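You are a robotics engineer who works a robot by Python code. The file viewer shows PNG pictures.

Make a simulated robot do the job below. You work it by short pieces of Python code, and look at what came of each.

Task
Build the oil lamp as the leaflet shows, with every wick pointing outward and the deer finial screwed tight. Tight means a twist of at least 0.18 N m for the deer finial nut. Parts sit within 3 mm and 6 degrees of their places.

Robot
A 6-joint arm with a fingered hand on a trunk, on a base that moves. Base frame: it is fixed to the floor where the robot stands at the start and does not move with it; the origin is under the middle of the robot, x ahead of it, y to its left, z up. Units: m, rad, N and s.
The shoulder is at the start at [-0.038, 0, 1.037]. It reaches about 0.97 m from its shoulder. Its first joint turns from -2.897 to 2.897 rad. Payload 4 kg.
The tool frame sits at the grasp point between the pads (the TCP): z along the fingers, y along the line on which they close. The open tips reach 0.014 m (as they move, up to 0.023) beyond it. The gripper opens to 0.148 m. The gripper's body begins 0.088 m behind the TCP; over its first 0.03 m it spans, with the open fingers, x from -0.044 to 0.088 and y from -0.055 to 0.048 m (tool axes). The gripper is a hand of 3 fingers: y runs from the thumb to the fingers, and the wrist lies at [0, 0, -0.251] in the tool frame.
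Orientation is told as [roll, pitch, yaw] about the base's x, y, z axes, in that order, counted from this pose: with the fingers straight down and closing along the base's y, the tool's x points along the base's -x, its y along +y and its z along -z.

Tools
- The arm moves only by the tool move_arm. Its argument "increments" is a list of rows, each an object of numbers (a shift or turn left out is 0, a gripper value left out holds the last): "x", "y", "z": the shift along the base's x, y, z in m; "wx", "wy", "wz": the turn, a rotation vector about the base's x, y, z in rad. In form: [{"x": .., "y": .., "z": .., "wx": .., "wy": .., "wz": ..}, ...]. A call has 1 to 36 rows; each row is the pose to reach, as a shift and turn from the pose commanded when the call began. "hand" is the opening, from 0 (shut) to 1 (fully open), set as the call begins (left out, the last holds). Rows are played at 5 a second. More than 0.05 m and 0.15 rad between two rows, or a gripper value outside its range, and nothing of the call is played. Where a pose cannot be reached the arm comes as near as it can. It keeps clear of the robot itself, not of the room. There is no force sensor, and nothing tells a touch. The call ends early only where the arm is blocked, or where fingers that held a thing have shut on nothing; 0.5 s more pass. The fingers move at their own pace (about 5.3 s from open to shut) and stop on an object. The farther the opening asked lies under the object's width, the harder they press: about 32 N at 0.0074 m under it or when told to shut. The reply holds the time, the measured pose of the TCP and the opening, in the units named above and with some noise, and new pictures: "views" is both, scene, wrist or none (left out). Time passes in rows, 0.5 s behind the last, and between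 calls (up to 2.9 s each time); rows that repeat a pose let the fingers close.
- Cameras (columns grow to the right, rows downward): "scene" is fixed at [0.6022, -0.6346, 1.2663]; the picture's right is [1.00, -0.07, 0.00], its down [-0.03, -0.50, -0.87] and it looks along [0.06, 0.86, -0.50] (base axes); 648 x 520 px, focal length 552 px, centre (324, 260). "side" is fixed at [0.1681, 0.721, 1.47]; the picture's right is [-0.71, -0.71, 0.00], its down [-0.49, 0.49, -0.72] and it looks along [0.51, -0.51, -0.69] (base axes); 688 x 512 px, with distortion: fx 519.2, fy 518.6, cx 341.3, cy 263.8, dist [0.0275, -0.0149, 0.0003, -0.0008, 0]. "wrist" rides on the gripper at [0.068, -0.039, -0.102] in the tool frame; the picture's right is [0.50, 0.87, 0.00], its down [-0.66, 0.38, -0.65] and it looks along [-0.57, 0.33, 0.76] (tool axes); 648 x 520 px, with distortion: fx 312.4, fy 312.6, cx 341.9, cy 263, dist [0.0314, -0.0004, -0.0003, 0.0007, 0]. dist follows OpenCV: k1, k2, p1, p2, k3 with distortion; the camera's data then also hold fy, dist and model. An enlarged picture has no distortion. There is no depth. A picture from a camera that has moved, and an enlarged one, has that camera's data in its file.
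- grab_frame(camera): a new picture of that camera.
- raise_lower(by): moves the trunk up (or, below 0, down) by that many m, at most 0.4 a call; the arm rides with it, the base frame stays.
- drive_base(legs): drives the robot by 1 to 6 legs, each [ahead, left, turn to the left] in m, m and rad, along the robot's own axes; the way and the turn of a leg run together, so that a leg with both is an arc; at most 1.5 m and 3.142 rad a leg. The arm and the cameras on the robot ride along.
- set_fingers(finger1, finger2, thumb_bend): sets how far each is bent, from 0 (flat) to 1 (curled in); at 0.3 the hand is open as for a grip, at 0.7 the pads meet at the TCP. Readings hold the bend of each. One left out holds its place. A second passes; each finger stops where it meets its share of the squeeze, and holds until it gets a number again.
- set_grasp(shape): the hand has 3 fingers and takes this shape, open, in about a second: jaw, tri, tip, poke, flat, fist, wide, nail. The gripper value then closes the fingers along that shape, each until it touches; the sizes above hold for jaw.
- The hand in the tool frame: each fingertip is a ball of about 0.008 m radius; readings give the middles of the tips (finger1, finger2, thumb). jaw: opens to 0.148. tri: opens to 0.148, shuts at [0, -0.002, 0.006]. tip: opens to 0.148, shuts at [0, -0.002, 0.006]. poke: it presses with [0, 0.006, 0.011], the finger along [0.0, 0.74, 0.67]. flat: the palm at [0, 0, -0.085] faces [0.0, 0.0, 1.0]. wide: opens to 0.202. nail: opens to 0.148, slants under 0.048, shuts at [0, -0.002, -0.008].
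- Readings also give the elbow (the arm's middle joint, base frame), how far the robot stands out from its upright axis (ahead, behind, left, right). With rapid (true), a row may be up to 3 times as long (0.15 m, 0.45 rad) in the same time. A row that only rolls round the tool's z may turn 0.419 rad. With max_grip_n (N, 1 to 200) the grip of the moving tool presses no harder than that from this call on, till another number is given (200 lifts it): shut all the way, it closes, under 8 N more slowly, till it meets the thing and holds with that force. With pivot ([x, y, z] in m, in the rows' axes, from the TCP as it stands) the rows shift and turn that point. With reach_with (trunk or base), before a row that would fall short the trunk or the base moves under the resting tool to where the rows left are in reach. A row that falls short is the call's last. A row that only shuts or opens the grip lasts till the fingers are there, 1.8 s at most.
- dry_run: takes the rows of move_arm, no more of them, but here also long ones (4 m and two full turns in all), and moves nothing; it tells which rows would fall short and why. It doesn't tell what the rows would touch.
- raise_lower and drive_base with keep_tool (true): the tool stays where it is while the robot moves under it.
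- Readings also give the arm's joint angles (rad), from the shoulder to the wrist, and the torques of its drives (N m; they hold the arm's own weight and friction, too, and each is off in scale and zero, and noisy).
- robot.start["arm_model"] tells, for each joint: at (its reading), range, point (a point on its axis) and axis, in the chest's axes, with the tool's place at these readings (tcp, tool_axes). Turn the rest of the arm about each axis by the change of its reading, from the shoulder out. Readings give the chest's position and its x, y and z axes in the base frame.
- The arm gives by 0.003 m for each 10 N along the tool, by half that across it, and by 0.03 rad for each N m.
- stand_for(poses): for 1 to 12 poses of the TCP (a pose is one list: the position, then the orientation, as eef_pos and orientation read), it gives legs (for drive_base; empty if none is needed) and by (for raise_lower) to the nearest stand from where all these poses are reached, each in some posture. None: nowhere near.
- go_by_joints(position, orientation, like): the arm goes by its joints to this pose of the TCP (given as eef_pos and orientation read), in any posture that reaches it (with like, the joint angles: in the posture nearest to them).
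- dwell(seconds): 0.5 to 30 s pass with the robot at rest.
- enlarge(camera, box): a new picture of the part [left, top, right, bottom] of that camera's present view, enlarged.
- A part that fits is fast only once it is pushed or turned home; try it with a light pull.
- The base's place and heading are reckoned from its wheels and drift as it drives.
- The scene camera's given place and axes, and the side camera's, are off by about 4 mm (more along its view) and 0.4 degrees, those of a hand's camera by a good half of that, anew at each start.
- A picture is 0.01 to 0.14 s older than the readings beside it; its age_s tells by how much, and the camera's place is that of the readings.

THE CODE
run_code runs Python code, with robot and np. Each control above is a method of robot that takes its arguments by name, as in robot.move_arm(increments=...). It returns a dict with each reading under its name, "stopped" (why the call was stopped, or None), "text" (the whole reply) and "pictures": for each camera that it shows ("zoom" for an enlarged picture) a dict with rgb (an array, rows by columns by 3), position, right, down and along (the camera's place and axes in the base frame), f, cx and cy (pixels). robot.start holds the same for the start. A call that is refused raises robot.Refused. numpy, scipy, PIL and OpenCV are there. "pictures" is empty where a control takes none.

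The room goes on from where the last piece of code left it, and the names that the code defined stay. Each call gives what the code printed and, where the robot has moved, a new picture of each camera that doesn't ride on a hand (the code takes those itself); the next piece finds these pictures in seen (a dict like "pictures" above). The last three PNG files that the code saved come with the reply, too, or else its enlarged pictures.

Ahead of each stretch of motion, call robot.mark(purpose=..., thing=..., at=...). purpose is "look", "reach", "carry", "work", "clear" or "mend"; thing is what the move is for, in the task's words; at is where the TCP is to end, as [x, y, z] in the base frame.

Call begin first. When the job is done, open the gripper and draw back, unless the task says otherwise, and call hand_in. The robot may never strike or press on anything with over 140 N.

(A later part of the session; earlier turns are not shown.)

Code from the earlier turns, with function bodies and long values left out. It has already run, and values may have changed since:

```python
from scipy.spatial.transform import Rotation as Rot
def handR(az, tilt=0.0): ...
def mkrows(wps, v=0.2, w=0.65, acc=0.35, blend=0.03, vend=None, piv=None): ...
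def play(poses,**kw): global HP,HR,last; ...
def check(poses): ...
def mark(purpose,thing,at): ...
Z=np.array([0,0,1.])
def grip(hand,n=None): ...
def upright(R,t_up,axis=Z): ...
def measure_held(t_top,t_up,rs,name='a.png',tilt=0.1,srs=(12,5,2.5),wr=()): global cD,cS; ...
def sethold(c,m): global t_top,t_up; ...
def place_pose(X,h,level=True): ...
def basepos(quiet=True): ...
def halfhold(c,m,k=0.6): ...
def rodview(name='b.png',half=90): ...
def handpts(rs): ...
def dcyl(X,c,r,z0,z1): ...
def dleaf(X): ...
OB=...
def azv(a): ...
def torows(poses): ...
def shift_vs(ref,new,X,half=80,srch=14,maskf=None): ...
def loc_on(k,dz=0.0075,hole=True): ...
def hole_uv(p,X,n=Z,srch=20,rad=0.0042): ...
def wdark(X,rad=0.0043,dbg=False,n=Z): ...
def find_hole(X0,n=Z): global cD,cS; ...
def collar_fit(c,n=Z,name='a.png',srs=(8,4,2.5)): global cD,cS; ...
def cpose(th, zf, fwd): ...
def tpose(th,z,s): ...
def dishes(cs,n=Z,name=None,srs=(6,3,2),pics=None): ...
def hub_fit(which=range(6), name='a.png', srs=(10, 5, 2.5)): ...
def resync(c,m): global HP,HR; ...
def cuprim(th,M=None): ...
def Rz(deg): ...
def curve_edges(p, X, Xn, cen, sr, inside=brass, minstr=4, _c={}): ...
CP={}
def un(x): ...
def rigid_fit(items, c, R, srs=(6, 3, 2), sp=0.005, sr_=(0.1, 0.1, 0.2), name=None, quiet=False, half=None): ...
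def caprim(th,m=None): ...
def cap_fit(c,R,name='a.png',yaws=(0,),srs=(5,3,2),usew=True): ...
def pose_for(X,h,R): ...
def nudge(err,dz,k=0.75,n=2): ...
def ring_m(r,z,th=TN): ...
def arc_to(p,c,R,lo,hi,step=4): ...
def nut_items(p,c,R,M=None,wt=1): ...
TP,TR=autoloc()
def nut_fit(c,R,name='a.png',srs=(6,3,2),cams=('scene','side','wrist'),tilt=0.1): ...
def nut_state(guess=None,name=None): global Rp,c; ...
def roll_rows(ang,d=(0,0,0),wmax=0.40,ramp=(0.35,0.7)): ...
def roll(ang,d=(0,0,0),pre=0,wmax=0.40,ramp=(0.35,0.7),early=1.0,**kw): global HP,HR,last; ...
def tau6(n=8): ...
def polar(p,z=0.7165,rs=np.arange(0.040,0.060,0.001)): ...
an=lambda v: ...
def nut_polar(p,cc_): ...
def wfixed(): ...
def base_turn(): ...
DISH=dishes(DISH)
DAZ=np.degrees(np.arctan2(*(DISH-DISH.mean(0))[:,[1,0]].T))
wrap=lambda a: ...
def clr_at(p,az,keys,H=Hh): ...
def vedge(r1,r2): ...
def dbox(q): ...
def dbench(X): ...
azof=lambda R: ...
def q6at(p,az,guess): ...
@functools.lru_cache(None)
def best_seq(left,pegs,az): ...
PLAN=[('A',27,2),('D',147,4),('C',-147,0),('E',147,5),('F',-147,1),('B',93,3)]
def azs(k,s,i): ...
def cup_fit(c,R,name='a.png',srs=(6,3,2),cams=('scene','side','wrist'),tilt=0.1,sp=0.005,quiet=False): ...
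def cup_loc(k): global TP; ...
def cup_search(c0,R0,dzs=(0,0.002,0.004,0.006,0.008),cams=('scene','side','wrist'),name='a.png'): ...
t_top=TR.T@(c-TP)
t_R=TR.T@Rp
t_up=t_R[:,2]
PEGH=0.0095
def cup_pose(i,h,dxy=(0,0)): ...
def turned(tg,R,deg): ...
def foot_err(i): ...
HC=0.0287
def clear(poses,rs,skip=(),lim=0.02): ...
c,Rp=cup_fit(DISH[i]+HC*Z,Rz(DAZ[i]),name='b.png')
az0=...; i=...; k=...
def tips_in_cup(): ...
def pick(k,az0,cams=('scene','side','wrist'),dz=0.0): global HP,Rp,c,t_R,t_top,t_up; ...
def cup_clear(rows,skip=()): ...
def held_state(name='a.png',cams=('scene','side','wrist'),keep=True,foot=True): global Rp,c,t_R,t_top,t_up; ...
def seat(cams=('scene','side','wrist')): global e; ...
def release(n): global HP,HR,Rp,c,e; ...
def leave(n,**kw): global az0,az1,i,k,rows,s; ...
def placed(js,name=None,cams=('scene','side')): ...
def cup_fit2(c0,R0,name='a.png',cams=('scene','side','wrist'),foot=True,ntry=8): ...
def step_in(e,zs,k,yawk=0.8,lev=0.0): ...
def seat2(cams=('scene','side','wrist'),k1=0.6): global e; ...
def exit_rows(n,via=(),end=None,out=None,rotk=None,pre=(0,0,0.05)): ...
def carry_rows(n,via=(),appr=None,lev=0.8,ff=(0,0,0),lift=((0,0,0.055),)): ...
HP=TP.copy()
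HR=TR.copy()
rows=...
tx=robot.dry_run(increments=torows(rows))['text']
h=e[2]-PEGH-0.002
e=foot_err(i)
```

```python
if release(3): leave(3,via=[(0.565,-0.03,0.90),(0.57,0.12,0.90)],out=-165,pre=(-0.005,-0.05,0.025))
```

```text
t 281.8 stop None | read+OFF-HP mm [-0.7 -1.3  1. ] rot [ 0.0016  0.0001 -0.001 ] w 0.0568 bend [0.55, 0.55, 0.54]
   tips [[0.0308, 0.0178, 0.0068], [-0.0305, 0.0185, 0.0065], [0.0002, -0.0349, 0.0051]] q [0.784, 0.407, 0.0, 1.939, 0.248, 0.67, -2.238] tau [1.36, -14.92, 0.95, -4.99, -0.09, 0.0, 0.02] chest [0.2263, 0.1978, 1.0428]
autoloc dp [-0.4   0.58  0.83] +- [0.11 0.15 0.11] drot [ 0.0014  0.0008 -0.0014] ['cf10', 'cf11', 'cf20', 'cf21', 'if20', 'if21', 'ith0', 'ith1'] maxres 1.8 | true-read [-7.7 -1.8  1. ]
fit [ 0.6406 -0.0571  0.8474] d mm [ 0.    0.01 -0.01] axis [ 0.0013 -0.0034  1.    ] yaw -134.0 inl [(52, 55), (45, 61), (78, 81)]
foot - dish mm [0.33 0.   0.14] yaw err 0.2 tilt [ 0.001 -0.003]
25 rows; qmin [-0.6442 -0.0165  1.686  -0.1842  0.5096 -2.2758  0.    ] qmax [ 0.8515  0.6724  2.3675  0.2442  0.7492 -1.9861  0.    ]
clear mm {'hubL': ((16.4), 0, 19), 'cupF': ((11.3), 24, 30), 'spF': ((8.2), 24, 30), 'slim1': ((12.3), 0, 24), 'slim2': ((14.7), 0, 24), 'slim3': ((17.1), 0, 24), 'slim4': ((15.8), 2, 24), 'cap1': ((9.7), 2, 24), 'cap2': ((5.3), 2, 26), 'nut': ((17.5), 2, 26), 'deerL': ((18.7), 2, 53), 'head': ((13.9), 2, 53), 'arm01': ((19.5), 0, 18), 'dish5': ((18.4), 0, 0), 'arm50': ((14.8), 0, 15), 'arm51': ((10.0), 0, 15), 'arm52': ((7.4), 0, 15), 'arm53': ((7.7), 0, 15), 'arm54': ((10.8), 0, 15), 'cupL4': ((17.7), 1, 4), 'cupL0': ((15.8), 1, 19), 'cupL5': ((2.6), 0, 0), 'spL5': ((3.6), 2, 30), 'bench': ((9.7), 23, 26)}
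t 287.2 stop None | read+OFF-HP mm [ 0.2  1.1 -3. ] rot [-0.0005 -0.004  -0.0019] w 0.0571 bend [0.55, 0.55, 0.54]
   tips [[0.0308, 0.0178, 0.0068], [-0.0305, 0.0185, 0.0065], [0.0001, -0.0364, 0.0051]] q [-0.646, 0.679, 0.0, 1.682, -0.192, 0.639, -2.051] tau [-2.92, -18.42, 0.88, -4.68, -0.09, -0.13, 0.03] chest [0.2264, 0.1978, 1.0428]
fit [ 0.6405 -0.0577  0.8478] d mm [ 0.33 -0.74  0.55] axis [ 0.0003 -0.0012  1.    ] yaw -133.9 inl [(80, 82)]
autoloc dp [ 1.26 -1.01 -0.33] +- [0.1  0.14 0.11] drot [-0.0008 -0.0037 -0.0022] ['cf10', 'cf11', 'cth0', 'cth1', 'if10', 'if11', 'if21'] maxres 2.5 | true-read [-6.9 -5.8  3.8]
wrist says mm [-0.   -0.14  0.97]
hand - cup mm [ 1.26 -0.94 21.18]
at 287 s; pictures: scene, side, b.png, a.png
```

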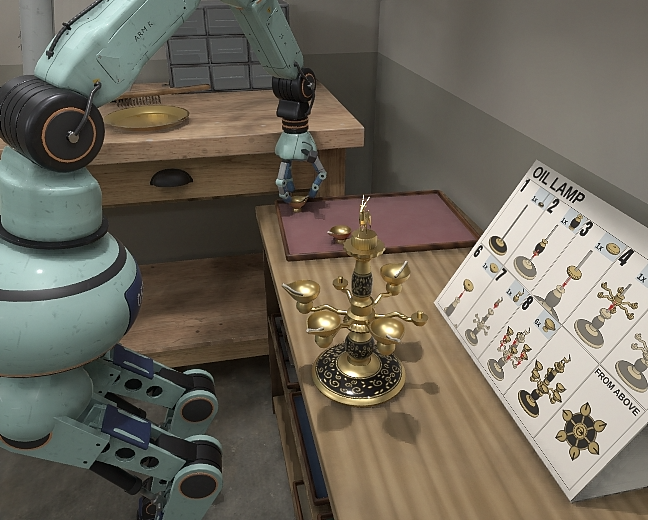

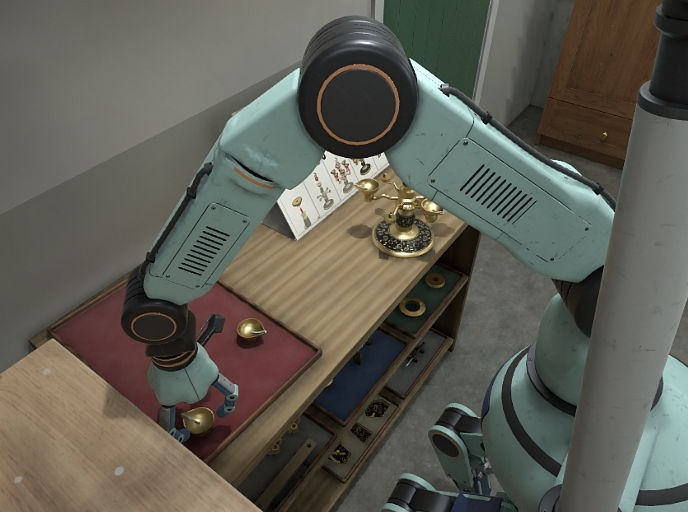

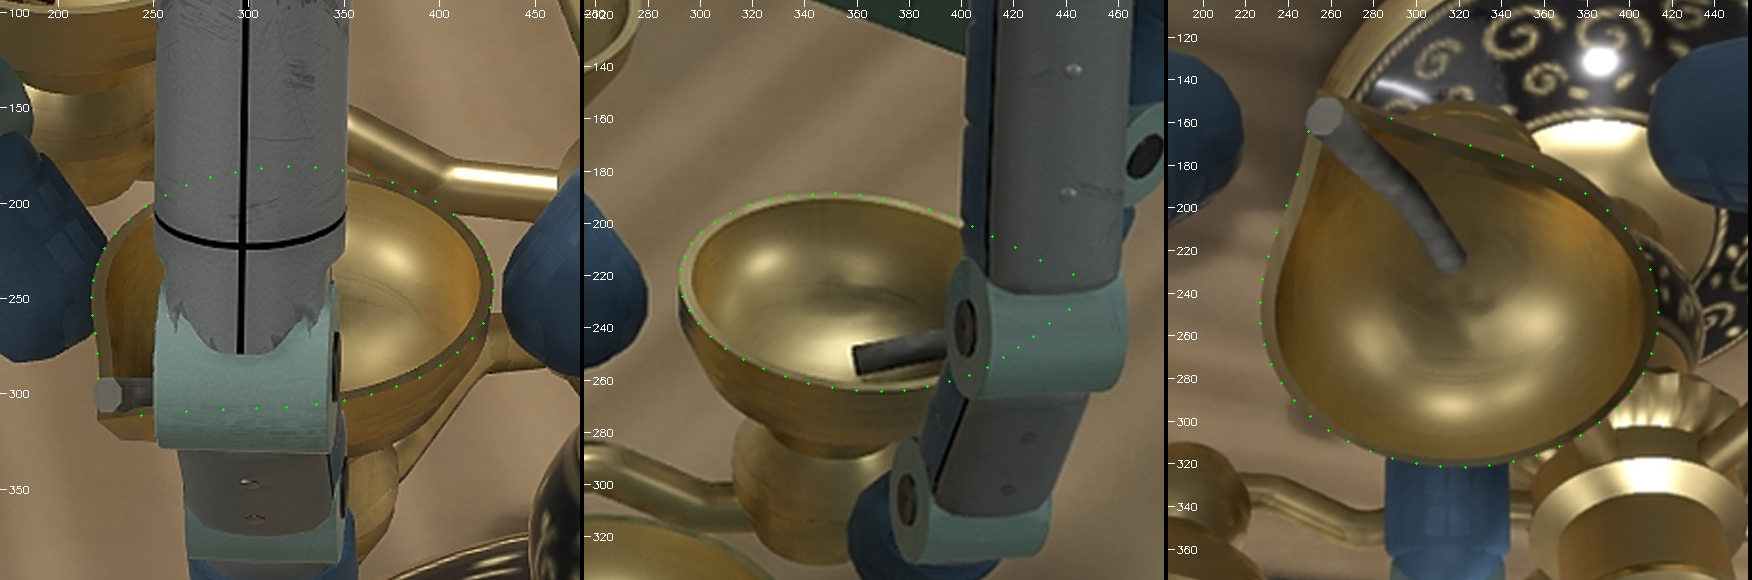

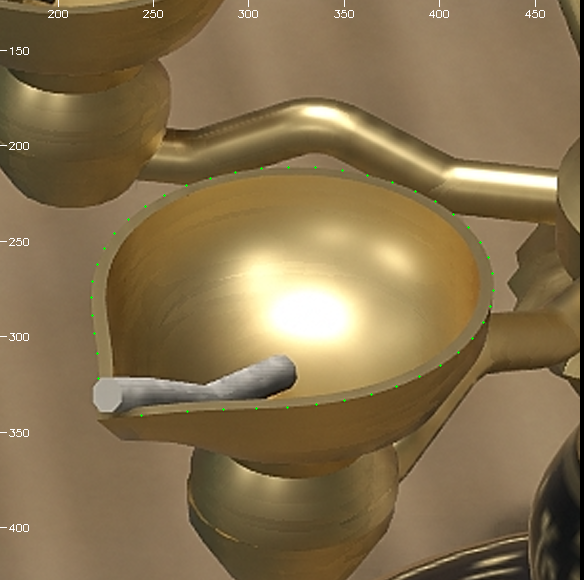

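```python
pick(k,az0,dz=-0.0025)
OB.pop('cup'+k,None);OB.pop('sp'+k,None)
HP=TP.copy();HR=TR.copy()
rows=carry_rows(4,via=[(0.815,0.13,0.905)],appr=20,lift=((0,0,0.016),(0.03,-0.075,0.06)),ff=(0,0,-0.0005));check(rows);clear(rows,0.023,lim=0.03,skip=[o for o in OB if o[:3] in('arm','peg','dis')]);cup_clear(rows)
tx=robot.dry_run(increments=torows(rows))['text'];print(tx[:200])
```

```text
t 288.5 stop None | read+OFF-HP mm [-0.6  3.  -2.2] rot [-0.0005 -0.004  -0.0019] w 0.0571 bend [0.55, 0.55, 0.54]
   tips [[0.0308, 0.0178, 0.0068], [-0.0305, 0.0185, 0.0065], [0.0001, -0.0364, 0.0051]] q [-0.644, 0.726, 0.0, 1.676, -0.202, 0.599, -2.039] tau [-3.1, -17.95, 0.82, -5.11, -0.16, -0.14, 0.05] chest [0.2263, 0.1977, 1.0428]
autoloc dp [-0.1   0.07  0.29] +- [0.1  0.13 0.11] drot [-0.0007 -0.0036 -0.0021] ['cf10', 'cf11', 'cth0', 'cth1', 'if10', 'if11'] maxres 0.7 | true-read [-7.5 -6.6  3.6]
wrist says mm [-0.05 -0.22  0.54]
hand - cup mm [-0.08  0.17 -2.48]
t 290.3 stop None | read+OFF-HP mm [-0.6  2.9 -2.4] rot [-0.0008 -0.0059 -0.0019] w 0.0353 bend [0.63, 0.63, 0.6]
   tips [[0.0197, 0.0102, 0.005], [-0.0191, 0.0108, 0.0045], [-0.0005, -0.0258, 0.0051]] q [-0.644, 0.726, 0.0, 1.676, -0.202, 0.599, -2.039] tau [-3.4, -18.48, 0.84, -5.04, -0.1, -0.04, 0.01] chest [0.2264, 0.1978, 1.0428]
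autoloc dp [ 0.32 -0.16  0.46] +- [0.1  0.14 0.14] drot [-0.0012 -0.0049 -0.0024] ['cf10', 'cf11', 'cth0', 'cth1', 'if10', 'if11', 'if21'] maxres 3.2 | true-read [-7.  -6.7  4. ]
fit [0.619  0.5847 0.7408] d mm [ 0.    0.01 -0.  ] axis [-0.0181 -0.0311  0.9994] yaw 29.5 inl [(32, 48), (64, 64), (70, 79)]
in tool mm [ 0.82 -1.15 -4.93]
tips in cup (r,z,az) [(22.4, -9.2, -158), (23.0, -10.0, 84), (24.6, -10.3, -35)]
25 rows; qmin [-0.6405  0.3961  1.3491 -0.1972  0.6103 -2.7858  0.    ] qmax [ 0.5656  0.7083  1.854   0.0972  1.044  -2.0466  0.    ]
clear mm {'hubL': ((28.7), 24, 4), 'slim1': ((15.5), 24, 8), 'slim2': ((15.3), 24, 9), 'slim3': ((16.4), 24, 9), 'slim4': ((13.3), 24, 9), 'cap1': ((8.5), 24, 11), 'cap2': ((3.7), 24, 11), 'nut': ((17.2), 22, 11), 'deerL': ((18.6), 22, 49), 'cupL2': ((24.6), 24, 19), 'cupL0': ((27.5), 24, 4), 'bench': ((22.7), 1, 27)}
cup clear {'peg1': (9, 24), 'dish1': (14, 24), 'arm13': (14, 24), 'arm14': (8, 24)}
every row is in reach
fingertips at the last pose, as now bent (base frame): [[0.761, -0.019, 0.85], [0.791, 0.006, 0.849], [0.798, -0.033, 0.849]]
at 290 s; pictures: scene, side, a.png
```

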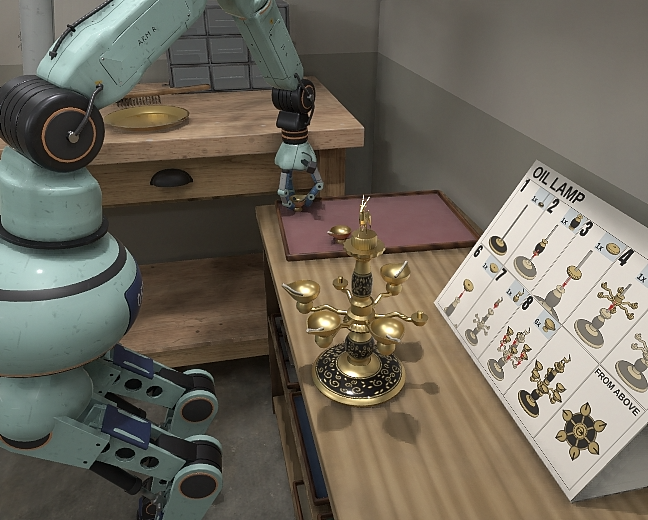

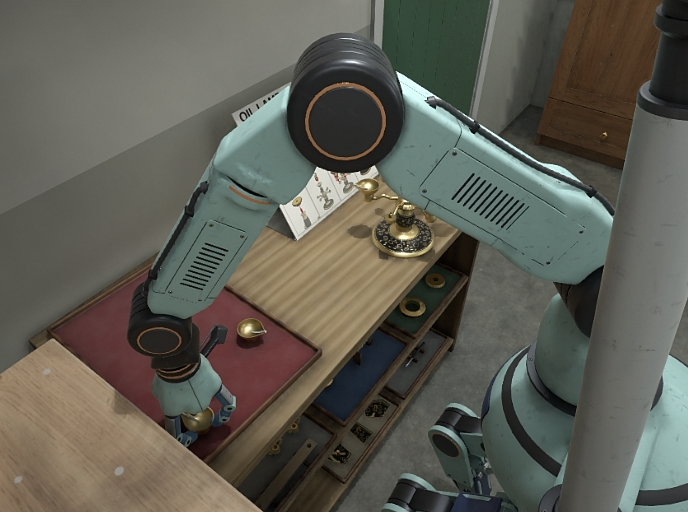

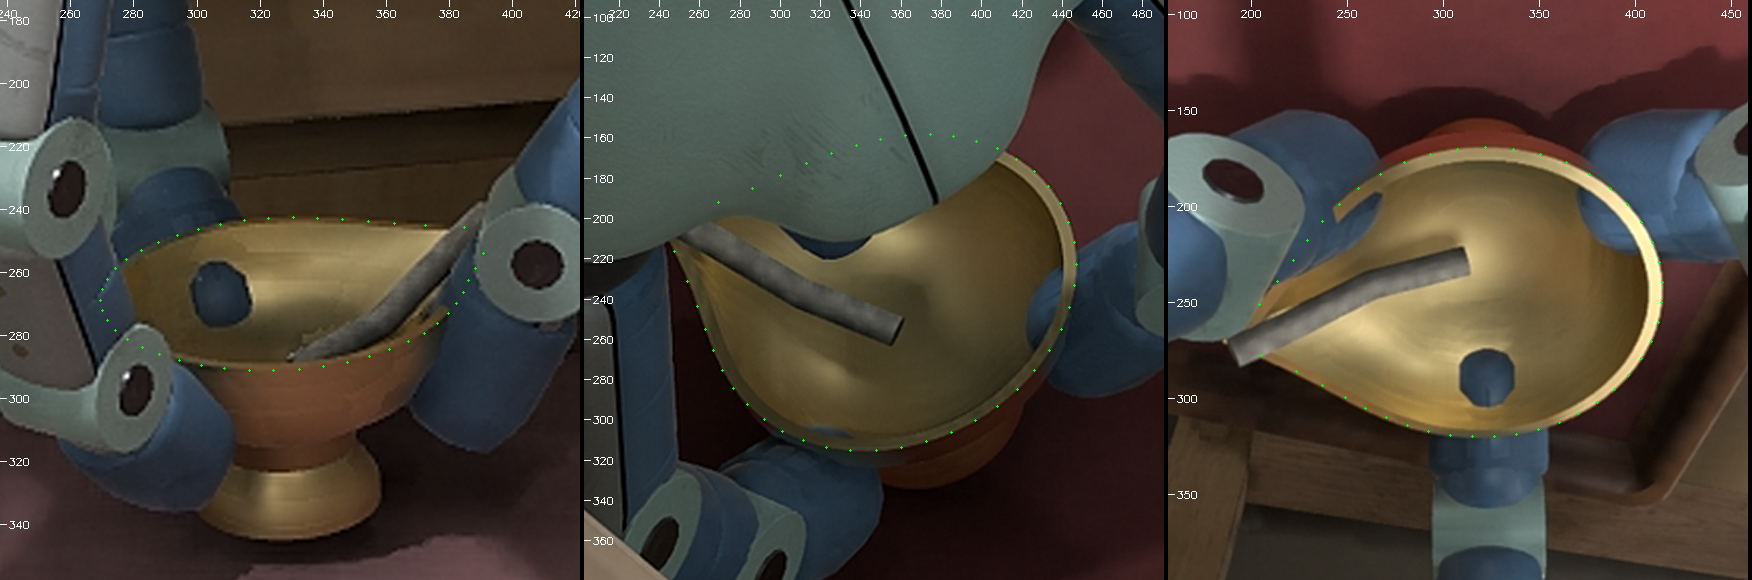

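```python
rows=carry_rows(4,via=[(0.815,0.13,0.905)],appr=20,lift=((0,0,0.016),(0.03,-0.075,0.06)),ff=(0.001,0,-0.0005))
mark('carry','oil cup',DISH[i]+0.023*Z)
play(rows);held_state();e=foot_err(i)
```

```text
t 295.8 stop None | read+OFF-HP mm [-0.1  0.7 -0.3] rot [0.0025 0.0033 0.004 ] w 0.0341 bend [0.62, 0.63, 0.6]
   tips [[0.0198, 0.0119, 0.0067], [-0.0179, 0.0126, 0.0054], [0.0002, -0.0247, 0.0053]] q [0.565, 0.583, 0.0, 1.496, 0.098, 0.93, -2.709] tau [0.96, -18.79, 0.62, -6.06, -0.18, 0.01, 0.03] chest [0.2264, 0.1978, 1.0428]
autoloc dp [-1.23  0.56 -0.79] +- [0.09 0.16 0.13] drot [0.0024 0.0043 0.0035] ['cf10', 'cf11', 'cth0', 'cth1', 'if11', 'if20', 'if21'] maxres 1.6 | true-read [-9.1 -3.8  0.8]
fit [ 0.775  -0.018   0.8606] d mm [ 0.01 -0.   -0.08] axis [-0.0186 -0.0086  0.9998] yaw -11.6 inl [(72, 73), (78, 80), (77, 80), (58, 60), (54, 55), (25, 25)]
in tool mm [ 1.38 -0.68 -4.89] axis in tool [ 0.0487  0.0167 -0.9987]
foot - dish mm [-0.58  0.71 13.19] yaw err 2.6 tilt [-0.019 -0.009]
at 296 s; pictures: scene, side, a.png
```

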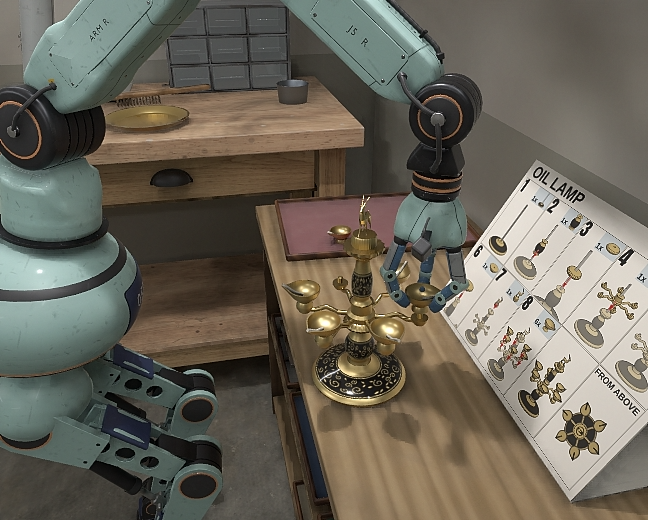

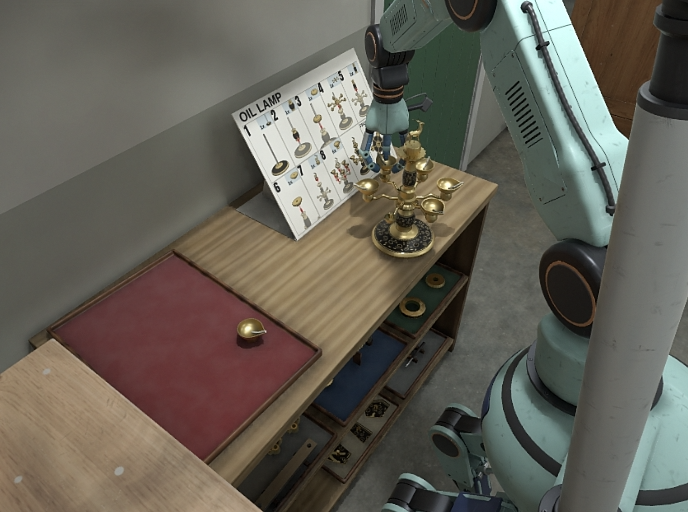

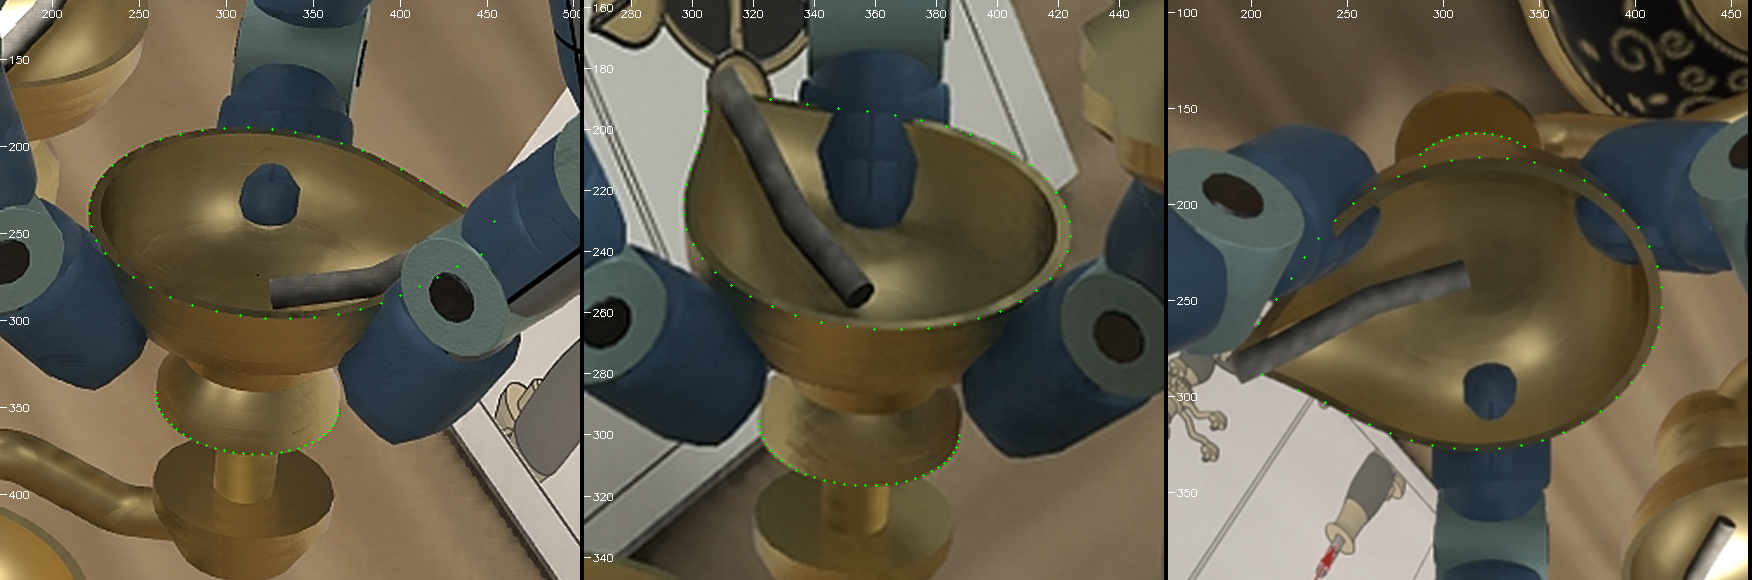

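```python
def seat2(cams=('scene','side','wrist'),k1=0.6,lev=0.0,yawk=0.6):
    global e
    if np.hypot(*e[:2])>0.0017: print('HOLD: offset');return False
    h=e[2]-0.0045;step_in(e,np.array((0.1,0.3,0.6,1.0))*h,k1,lev=lev,yawk=yawk)
    held_state(name='a.png',cams=cams);e=foot_err(i)
    if np.hypot(*e[:2])>0.0012 or e[2]>0.0065 or Rp[2,2]<0.997: print('HOLD: not in');return False
    h=e[2]+0.0004;step_in(e,(h/2,h),0.3,yawk=yawk)
    held_state(name='a.png',cams=cams);e=foot_err(i);return True
seat2(k1=0.6,lev=0.6,yawk=0.45)
```

```text
t 297.1 stop None | read+OFF-HP mm [-0.9  0.6 -0.1] rot [-0.0021  0.001   0.0076] w 0.0339 bend [0.63, 0.63, 0.6]
   tips [[0.0184, 0.0114, 0.005], [-0.0193, 0.0117, 0.0047], [0.0002, -0.0247, 0.0053]] q [0.559, 0.6, 0.0, 1.491, 0.084, 0.925, -2.677] tau [1.13, -18.66, 0.71, -5.63, -0.15, -0.1, 0.02] chest [0.2263, 0.1978, 1.0428]
autoloc dp [-1.48  0.81 -0.09] +- [0.1  0.18 0.12] drot [-0.0021  0.0019  0.0071] ['cf10', 'cf11', 'cth0', 'cth1', 'if11', 'if20', 'if21'] maxres 2.0 | true-read [-8.6 -3.5  1.2]
fit [ 0.7761 -0.0178  0.8528] d mm [-0.01  0.01 -0.09] axis [0.0096 0.0077 0.9999] yaw -12.9 inl [(70, 71), (64, 75), (74, 78), (60, 60), (60, 61), (26, 26)]
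in tool mm [ 0.75 -0.97 -5.09] axis in tool [ 0.0294  0.0096 -0.9995]
foot - dish mm [-0.31  0.42  5.37] yaw err 1.2 tilt [0.01  0.008]
t 298.0 stop None | read+OFF-HP mm [-2.2 -0.5 -1. ] rot [-0.0013  0.0016  0.0062] w 0.0343 bend [0.63, 0.63, 0.6]
   tips [[0.0184, 0.0114, 0.005], [-0.0193, 0.0117, 0.0047], [0.0002, -0.0247, 0.0053]] q [0.559, 0.611, 0.0, 1.489, 0.086, 0.915, -2.67] tau [0.88, -18.53, 0.65, -5.87, -0.23, -0.37, 0.04] chest [0.2262, 0.1979, 1.0428]
autoloc dp [-1.01 -0.14 -0.33] +- [0.1  0.17 0.12] drot [-0.0014  0.0023  0.0059] ['cf10', 'cf11', 'cth0', 'cth1', 'if11', 'if20', 'if21'] maxres 2.2 | true-read [-6.9 -3.4  1.8]
fit [ 0.7765 -0.0189  0.8475] d mm [ 0.01  0.   -0.04] axis [ 0.0041 -0.0071  1.    ] yaw -14.0 inl [(69, 72), (71, 78), (75, 79), (33, 47), (37, 54), (5, 9)]
in tool mm [ 0.9  -0.93 -5.82] axis in tool [ 0.0427  0.0022 -0.9991]
foot - dish mm [ 0.3  -0.29  0.09] yaw err 0.1 tilt [ 0.004 -0.007]
at 298 s; pictures: scene, side, a.png
```

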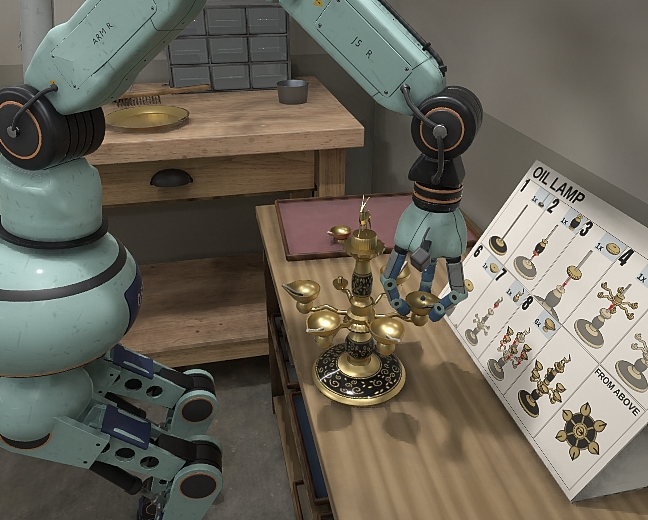

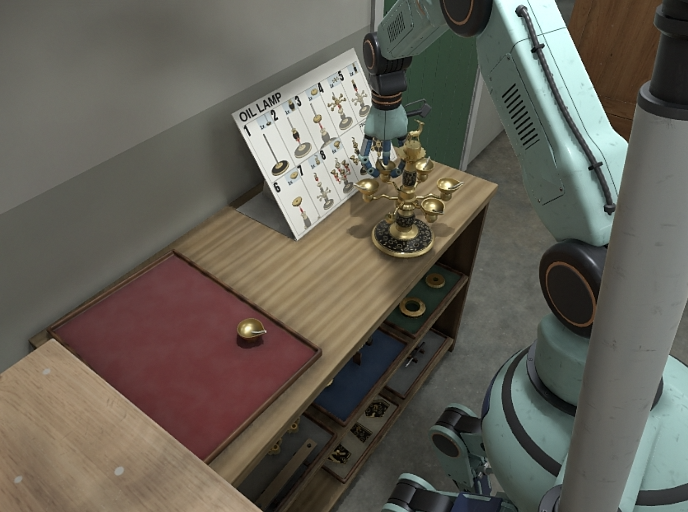

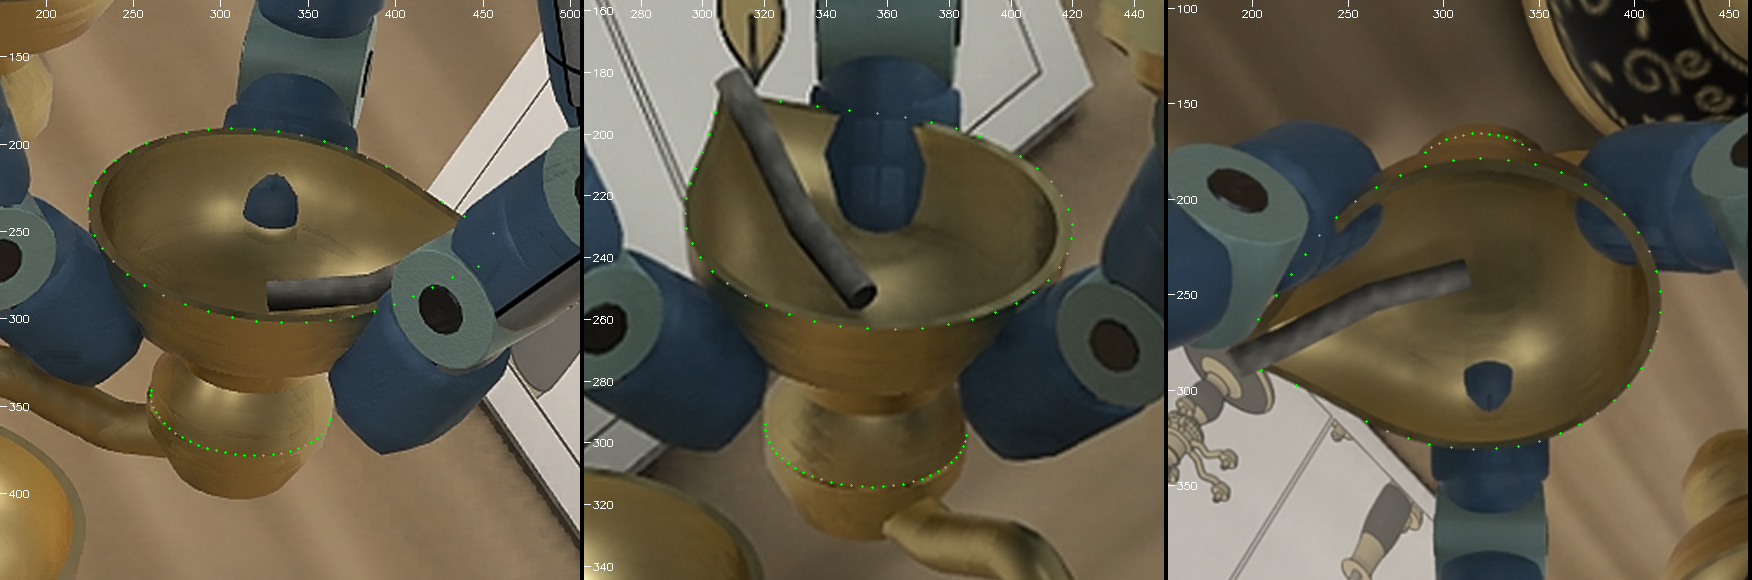

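```python
if release(4): leave(4,via=[(0.82,0.12,0.90)],out=5)
```

```text
t 299.4 stop None | read+OFF-HP mm [-2.  -0.6 -1.2] rot [-0.0013  0.0016  0.0062] w 0.0554 bend [0.55, 0.55, 0.55]
   tips [[0.03, 0.0179, 0.0048], [-0.0315, 0.0188, 0.0062], [0.0006, -0.0347, 0.0065]] q [0.559, 0.613, 0.0, 1.489, 0.086, 0.915, -2.67] tau [1.2, -18.45, 0.72, -6.11, -0.15, 0.0, -0.02] chest [0.2263, 0.1978, 1.0428]
autoloc dp [-1.2 -0.5 -0.6] +- [0.13 0.3  0.21] drot [-0.0018  0.0025  0.0064] ['cf10', 'cf11', 'cth0', 'cth1', 'if20', 'if21'] maxres 1.8 | true-read [-7.2 -3.6  1.8]
fit [ 0.7764 -0.0187  0.8475] d mm [ 0.01 -0.01  0.  ] axis [0.0005 0.0003 1.    ] yaw -14.8 inl [(85, 86), (77, 84), (56, 78)]
foot - dish mm [ 0.29 -0.3   0.12] yaw err -0.7 tilt [0. 0.]
21 rows; qmin [-0.2827  0.4369  1.3322 -0.0922  0.5818 -2.8205  0.    ] qmax [ 0.561   0.6102  1.7903  0.1027  1.0474 -1.4414  0.    ]
clear mm {'hubL': ((15.3), 0, 4), 'cupB': ((11.1), 20, 30), 'spB': ((8.1), 20, 0), 'slim1': ((9.3), 0, 9), 'slim2': ((11.5), 0, 9), 'slim3': ((13.7), 0, 9), 'slim4': ((14.0), 0, 11), 'cap1': ((9.3), 2, 11), 'cap2': ((4.5), 2, 11), 'nut': ((17.4), 2, 11), 'cupL2': ((17.4), 1, 19), 'dish1': ((19.1), 0, 30), 'arm10': ((13.4), 0, 0), 'arm11': ((8.5), 0, 0), 'arm12': ((5.8), 0, 0), 'arm13': ((6.0), 0, 0), 'arm14': ((9.2), 0, 0), 'cupL0': ((18.9), 1, 4), 'cupL1': ((3.2), 0, 30), 'spL1': ((2.7), 2, 30)}
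t 303.9 stop None | read+OFF-HP mm [-1.2  0.6  0.2] rot [-0.0013  0.0005  0.0044] w 0.0545 bend [0.55, 0.55, 0.55]
   tips [[0.0307, 0.0181, 0.0056], [-0.0315, 0.0188, 0.0062], [0.0006, -0.0347, 0.0065]] q [-0.284, 0.602, 0.0, 1.782, -0.091, 0.585, -1.443] tau [-2.03, -17.93, 0.6, -4.6, -0.15, -0.1, 0.03] chest [0.2264, 0.1978, 1.0428]
fit [ 0.7764 -0.0187  0.8476] d mm [ 0.31 -0.27  0.19] axis [ 0.0003 -0.0011  1.    ] yaw -15.0 inl [(84, 85)]
autoloc dp [-0.07  0.18  0.6 ] +- [0.1  0.16 0.13] drot [-0.0011  0.0018  0.0039] ['cf10', 'cf11', 'cth0', 'cth1', 'if20', 'if21', 'ith1'] maxres 1.4 | true-read [-6.9 -4.2  1.6]
wrist says mm [ 0.18 -0.19  0.2 ]
hand - cup mm [-0.17  0.27 22.5 ]
at 304 s; pictures: scene, side, b.png, a.png
```

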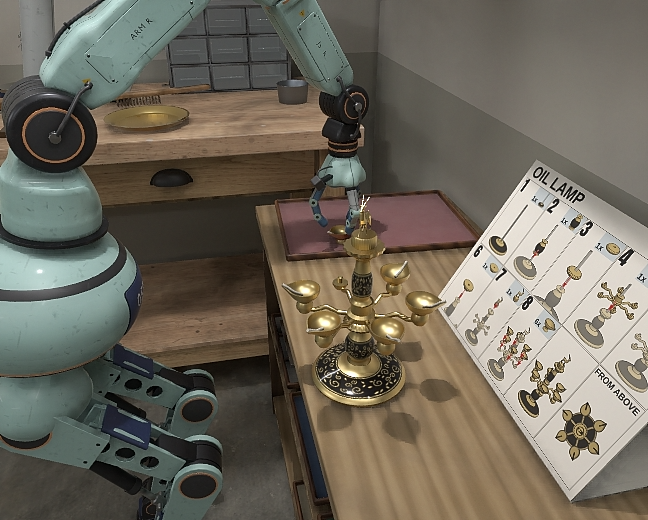

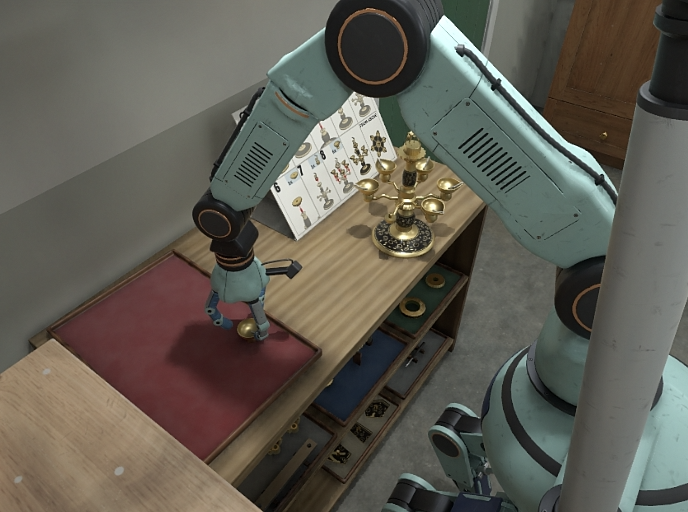

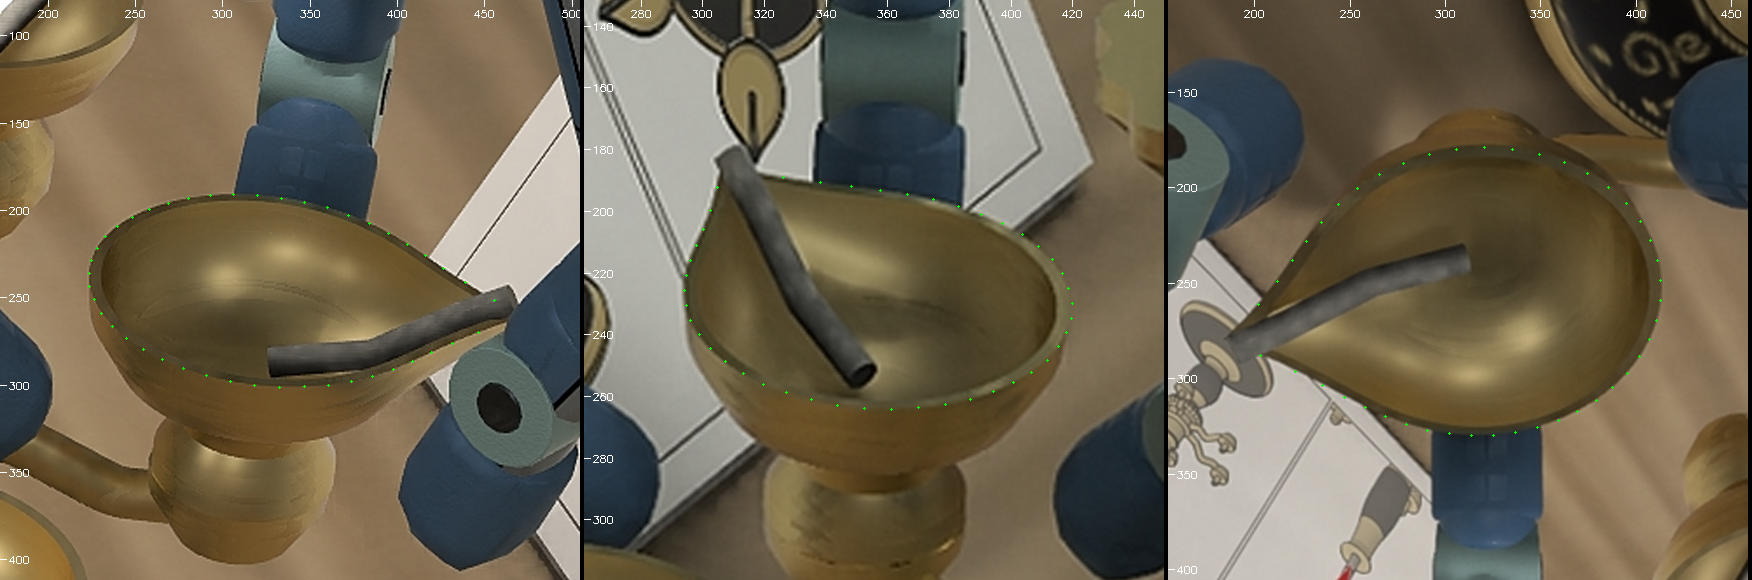

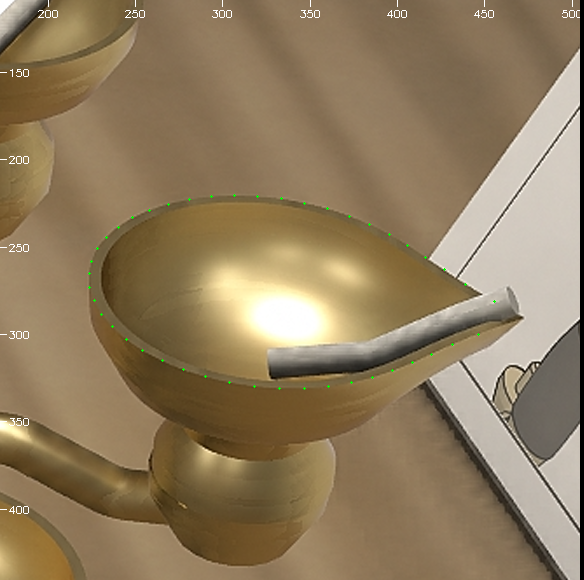

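```python
pick(k,az0,dz=-0.0025,cams=('side','wrist'))
OB.pop('cup'+k,None);OB.pop('sp'+k,None)
HP=TP.copy();HR=TR.copy()
rows=carry_rows(5,appr=95,lift=((0,0,0.035),),ff=(0,0.0003,-0.0005));check(rows);clear(rows,0.023,lim=0.03,skip=[o for o in OB if o[:3] in('arm','peg','dis')]);cup_clear(rows)
tx=robot.dry_run(increments=torows(rows))['text'];print(tx[:200])
```

```text
t 305.4 stop None | read+OFF-HP mm [-0.7  2.8 -1.6] rot [-0.0004  0.0009  0.0044] w 0.0545 bend [0.55, 0.55, 0.55]
   tips [[0.0307, 0.0181, 0.0056], [-0.0315, 0.0188, 0.0062], [0.0006, -0.0347, 0.0065]] q [-0.281, 0.658, 0.0, 1.77, -0.098, 0.541, -1.438] tau [-2.4, -18.15, 0.56, -4.44, -0.2, -0.13, 0.06] chest [0.2263, 0.1977, 1.0428]
autoloc dp [ 0.66  0.6  -0.49] +- [0.1  0.16 0.13] drot [-0.0002  0.002   0.0039] ['cf10', 'cf11', 'cth0', 'cth1', 'if20', 'if21', 'ith1'] maxres 1.3 | true-read [-6.6 -5.9  2.3]
wrist says mm [-0.   -0.15  0.16]
hand - cup mm [ 0.66  0.67 -3.07]
t 306.9 stop None | read+OFF-HP mm [-0.8  2.9 -1.6] rot [-0.0004  0.0009  0.0044] w 0.0302 bend [0.63, 0.62, 0.62]
   tips [[0.0187, 0.0104, 0.0057], [-0.0206, 0.0123, 0.0059], [0.0, -0.0217, 0.0057]] q [-0.281, 0.658, 0.0, 1.77, -0.098, 0.541, -1.438] tau [-2.05, -18.01, 0.59, -4.61, -0.1, 0.0, 0.03] chest [0.2264, 0.1978, 1.0428]
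autoloc dp [ 0.46  0.72 -0.41] +- [0.1  0.25 0.16] drot [-0.0003  0.002   0.004 ] ['cf10', 'cf11', 'cth0', 'cth1', 'if20', 'if21'] maxres 2.0 | true-read [-6.7 -5.9  2.4]
fit [0.7101 0.4208 0.7396] d mm [-0.  0. -0.] axis [0.0122 0.0187 0.9998] yaw -149.0 inl [(57, 57), (78, 79)]
in tool mm [-1.6   0.83 -4.73]
tips in cup (r,z,az) [(22.3, -10.6, -34), (22.4, -10.2, -157), (22.4, -10.7, 78)]
21 rows; qmin [-0.2803  0.2085  1.775  -0.0955  0.5511 -1.4439  0.    ] qmax [ 0.4507  0.642   2.0724  0.12    0.6792 -0.5095  0.    ]
clear mm {'slim1': ((17.4), 20, 23), 'slim2': ((17.2), 20, 24), 'slim3': ((18.3), 20, 24), 'slim4': ((15.2), 20, 24), 'cap1': ((10.5), 20, 26), 'cap2': ((5.6), 20, 26), 'nut': ((19.1), 19, 26), 'deerL': ((20.4), 18, 57), 'cupL2': ((27.7), 20, 19)}
cup clear {'peg3': (9, 20), 'dish3': (14, 20), 'arm33': (14, 20), 'arm34': (8, 20)}
every row is in reach
fingertips at the last pose, as now bent (base frame): [[0.689, 0.106, 0.849], [0.695, 0.066, 0.85], [0.659, 0.082, 0.849]]
at 307 s; pictures: scene, side, a.png
```

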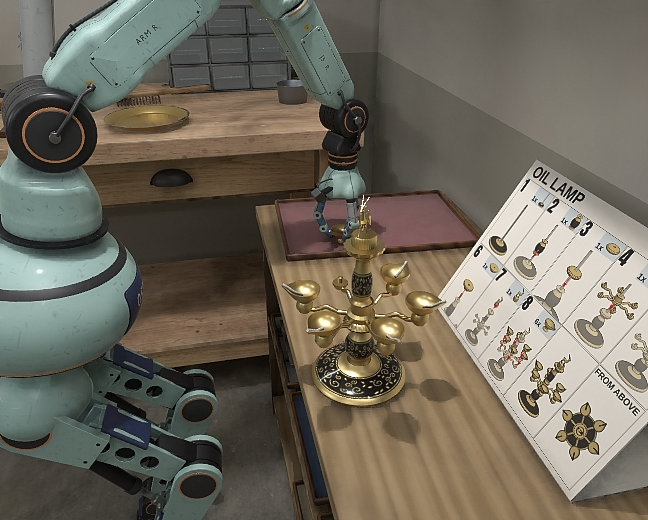

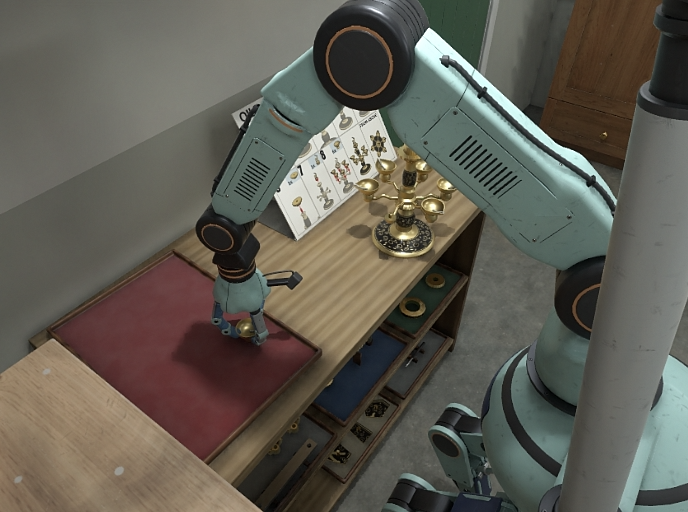

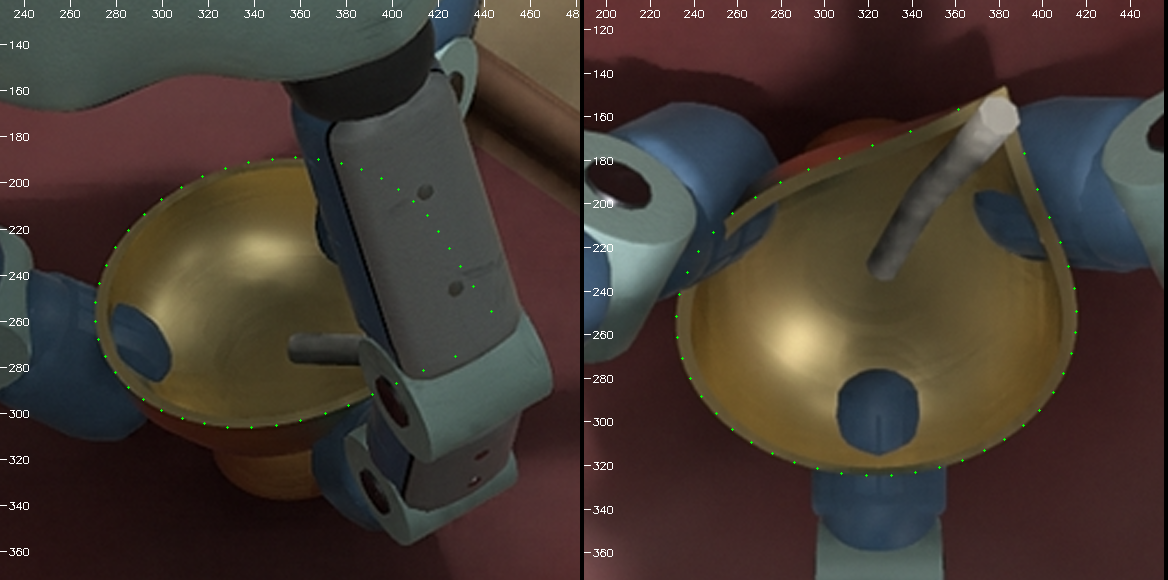

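```python
mark('carry','oil cup',DISH[i]+0.023*Z)
play(rows);held_state();e=foot_err(i)
```

```text
t 311.6 stop None | read+OFF-HP mm [-1.5 -0.8  0.6] rot [-0.0044 -0.0032 -0.0011] w 0.0302 bend [0.63, 0.62, 0.62]
   tips [[0.0187, 0.0104, 0.0057], [-0.0206, 0.0123, 0.0059], [0.0, -0.0217, 0.0057]] q [0.445, 0.279, 0.0, 2.044, 0.11, 0.637, -0.496] tau [-0.25, -13.23, 0.79, -5.48, -0.19, -0.01, 0.06] chest [0.2263, 0.1978, 1.0428]
autoloc dp [-1.27  0.75  1.07] +- [0.1  0.14 0.11] drot [-0.0046 -0.0028 -0.0014] ['cth0', 'cth1', 'if10', 'if11', 'ith0', 'ith1'] maxres 0.4 | true-read [-7.8 -2.2  1.7]
fit [0.6735 0.0809 0.8626] d mm [ 0.01 -0.01 -0.1 ] axis [0.0064 0.0001 1.    ] yaw 105.6 inl [(47, 55), (66, 74), (78, 80), (44, 46), (50, 59), (21, 24)]
in tool mm [-1.69  0.82 -4.72] axis in tool [-0.0189  0.019  -0.9996]
foot - dish mm [-1.38  0.89 15.08] yaw err -0.3 tilt [0.006 0.   ]
at 312 s; pictures: scene, side, a.png
```

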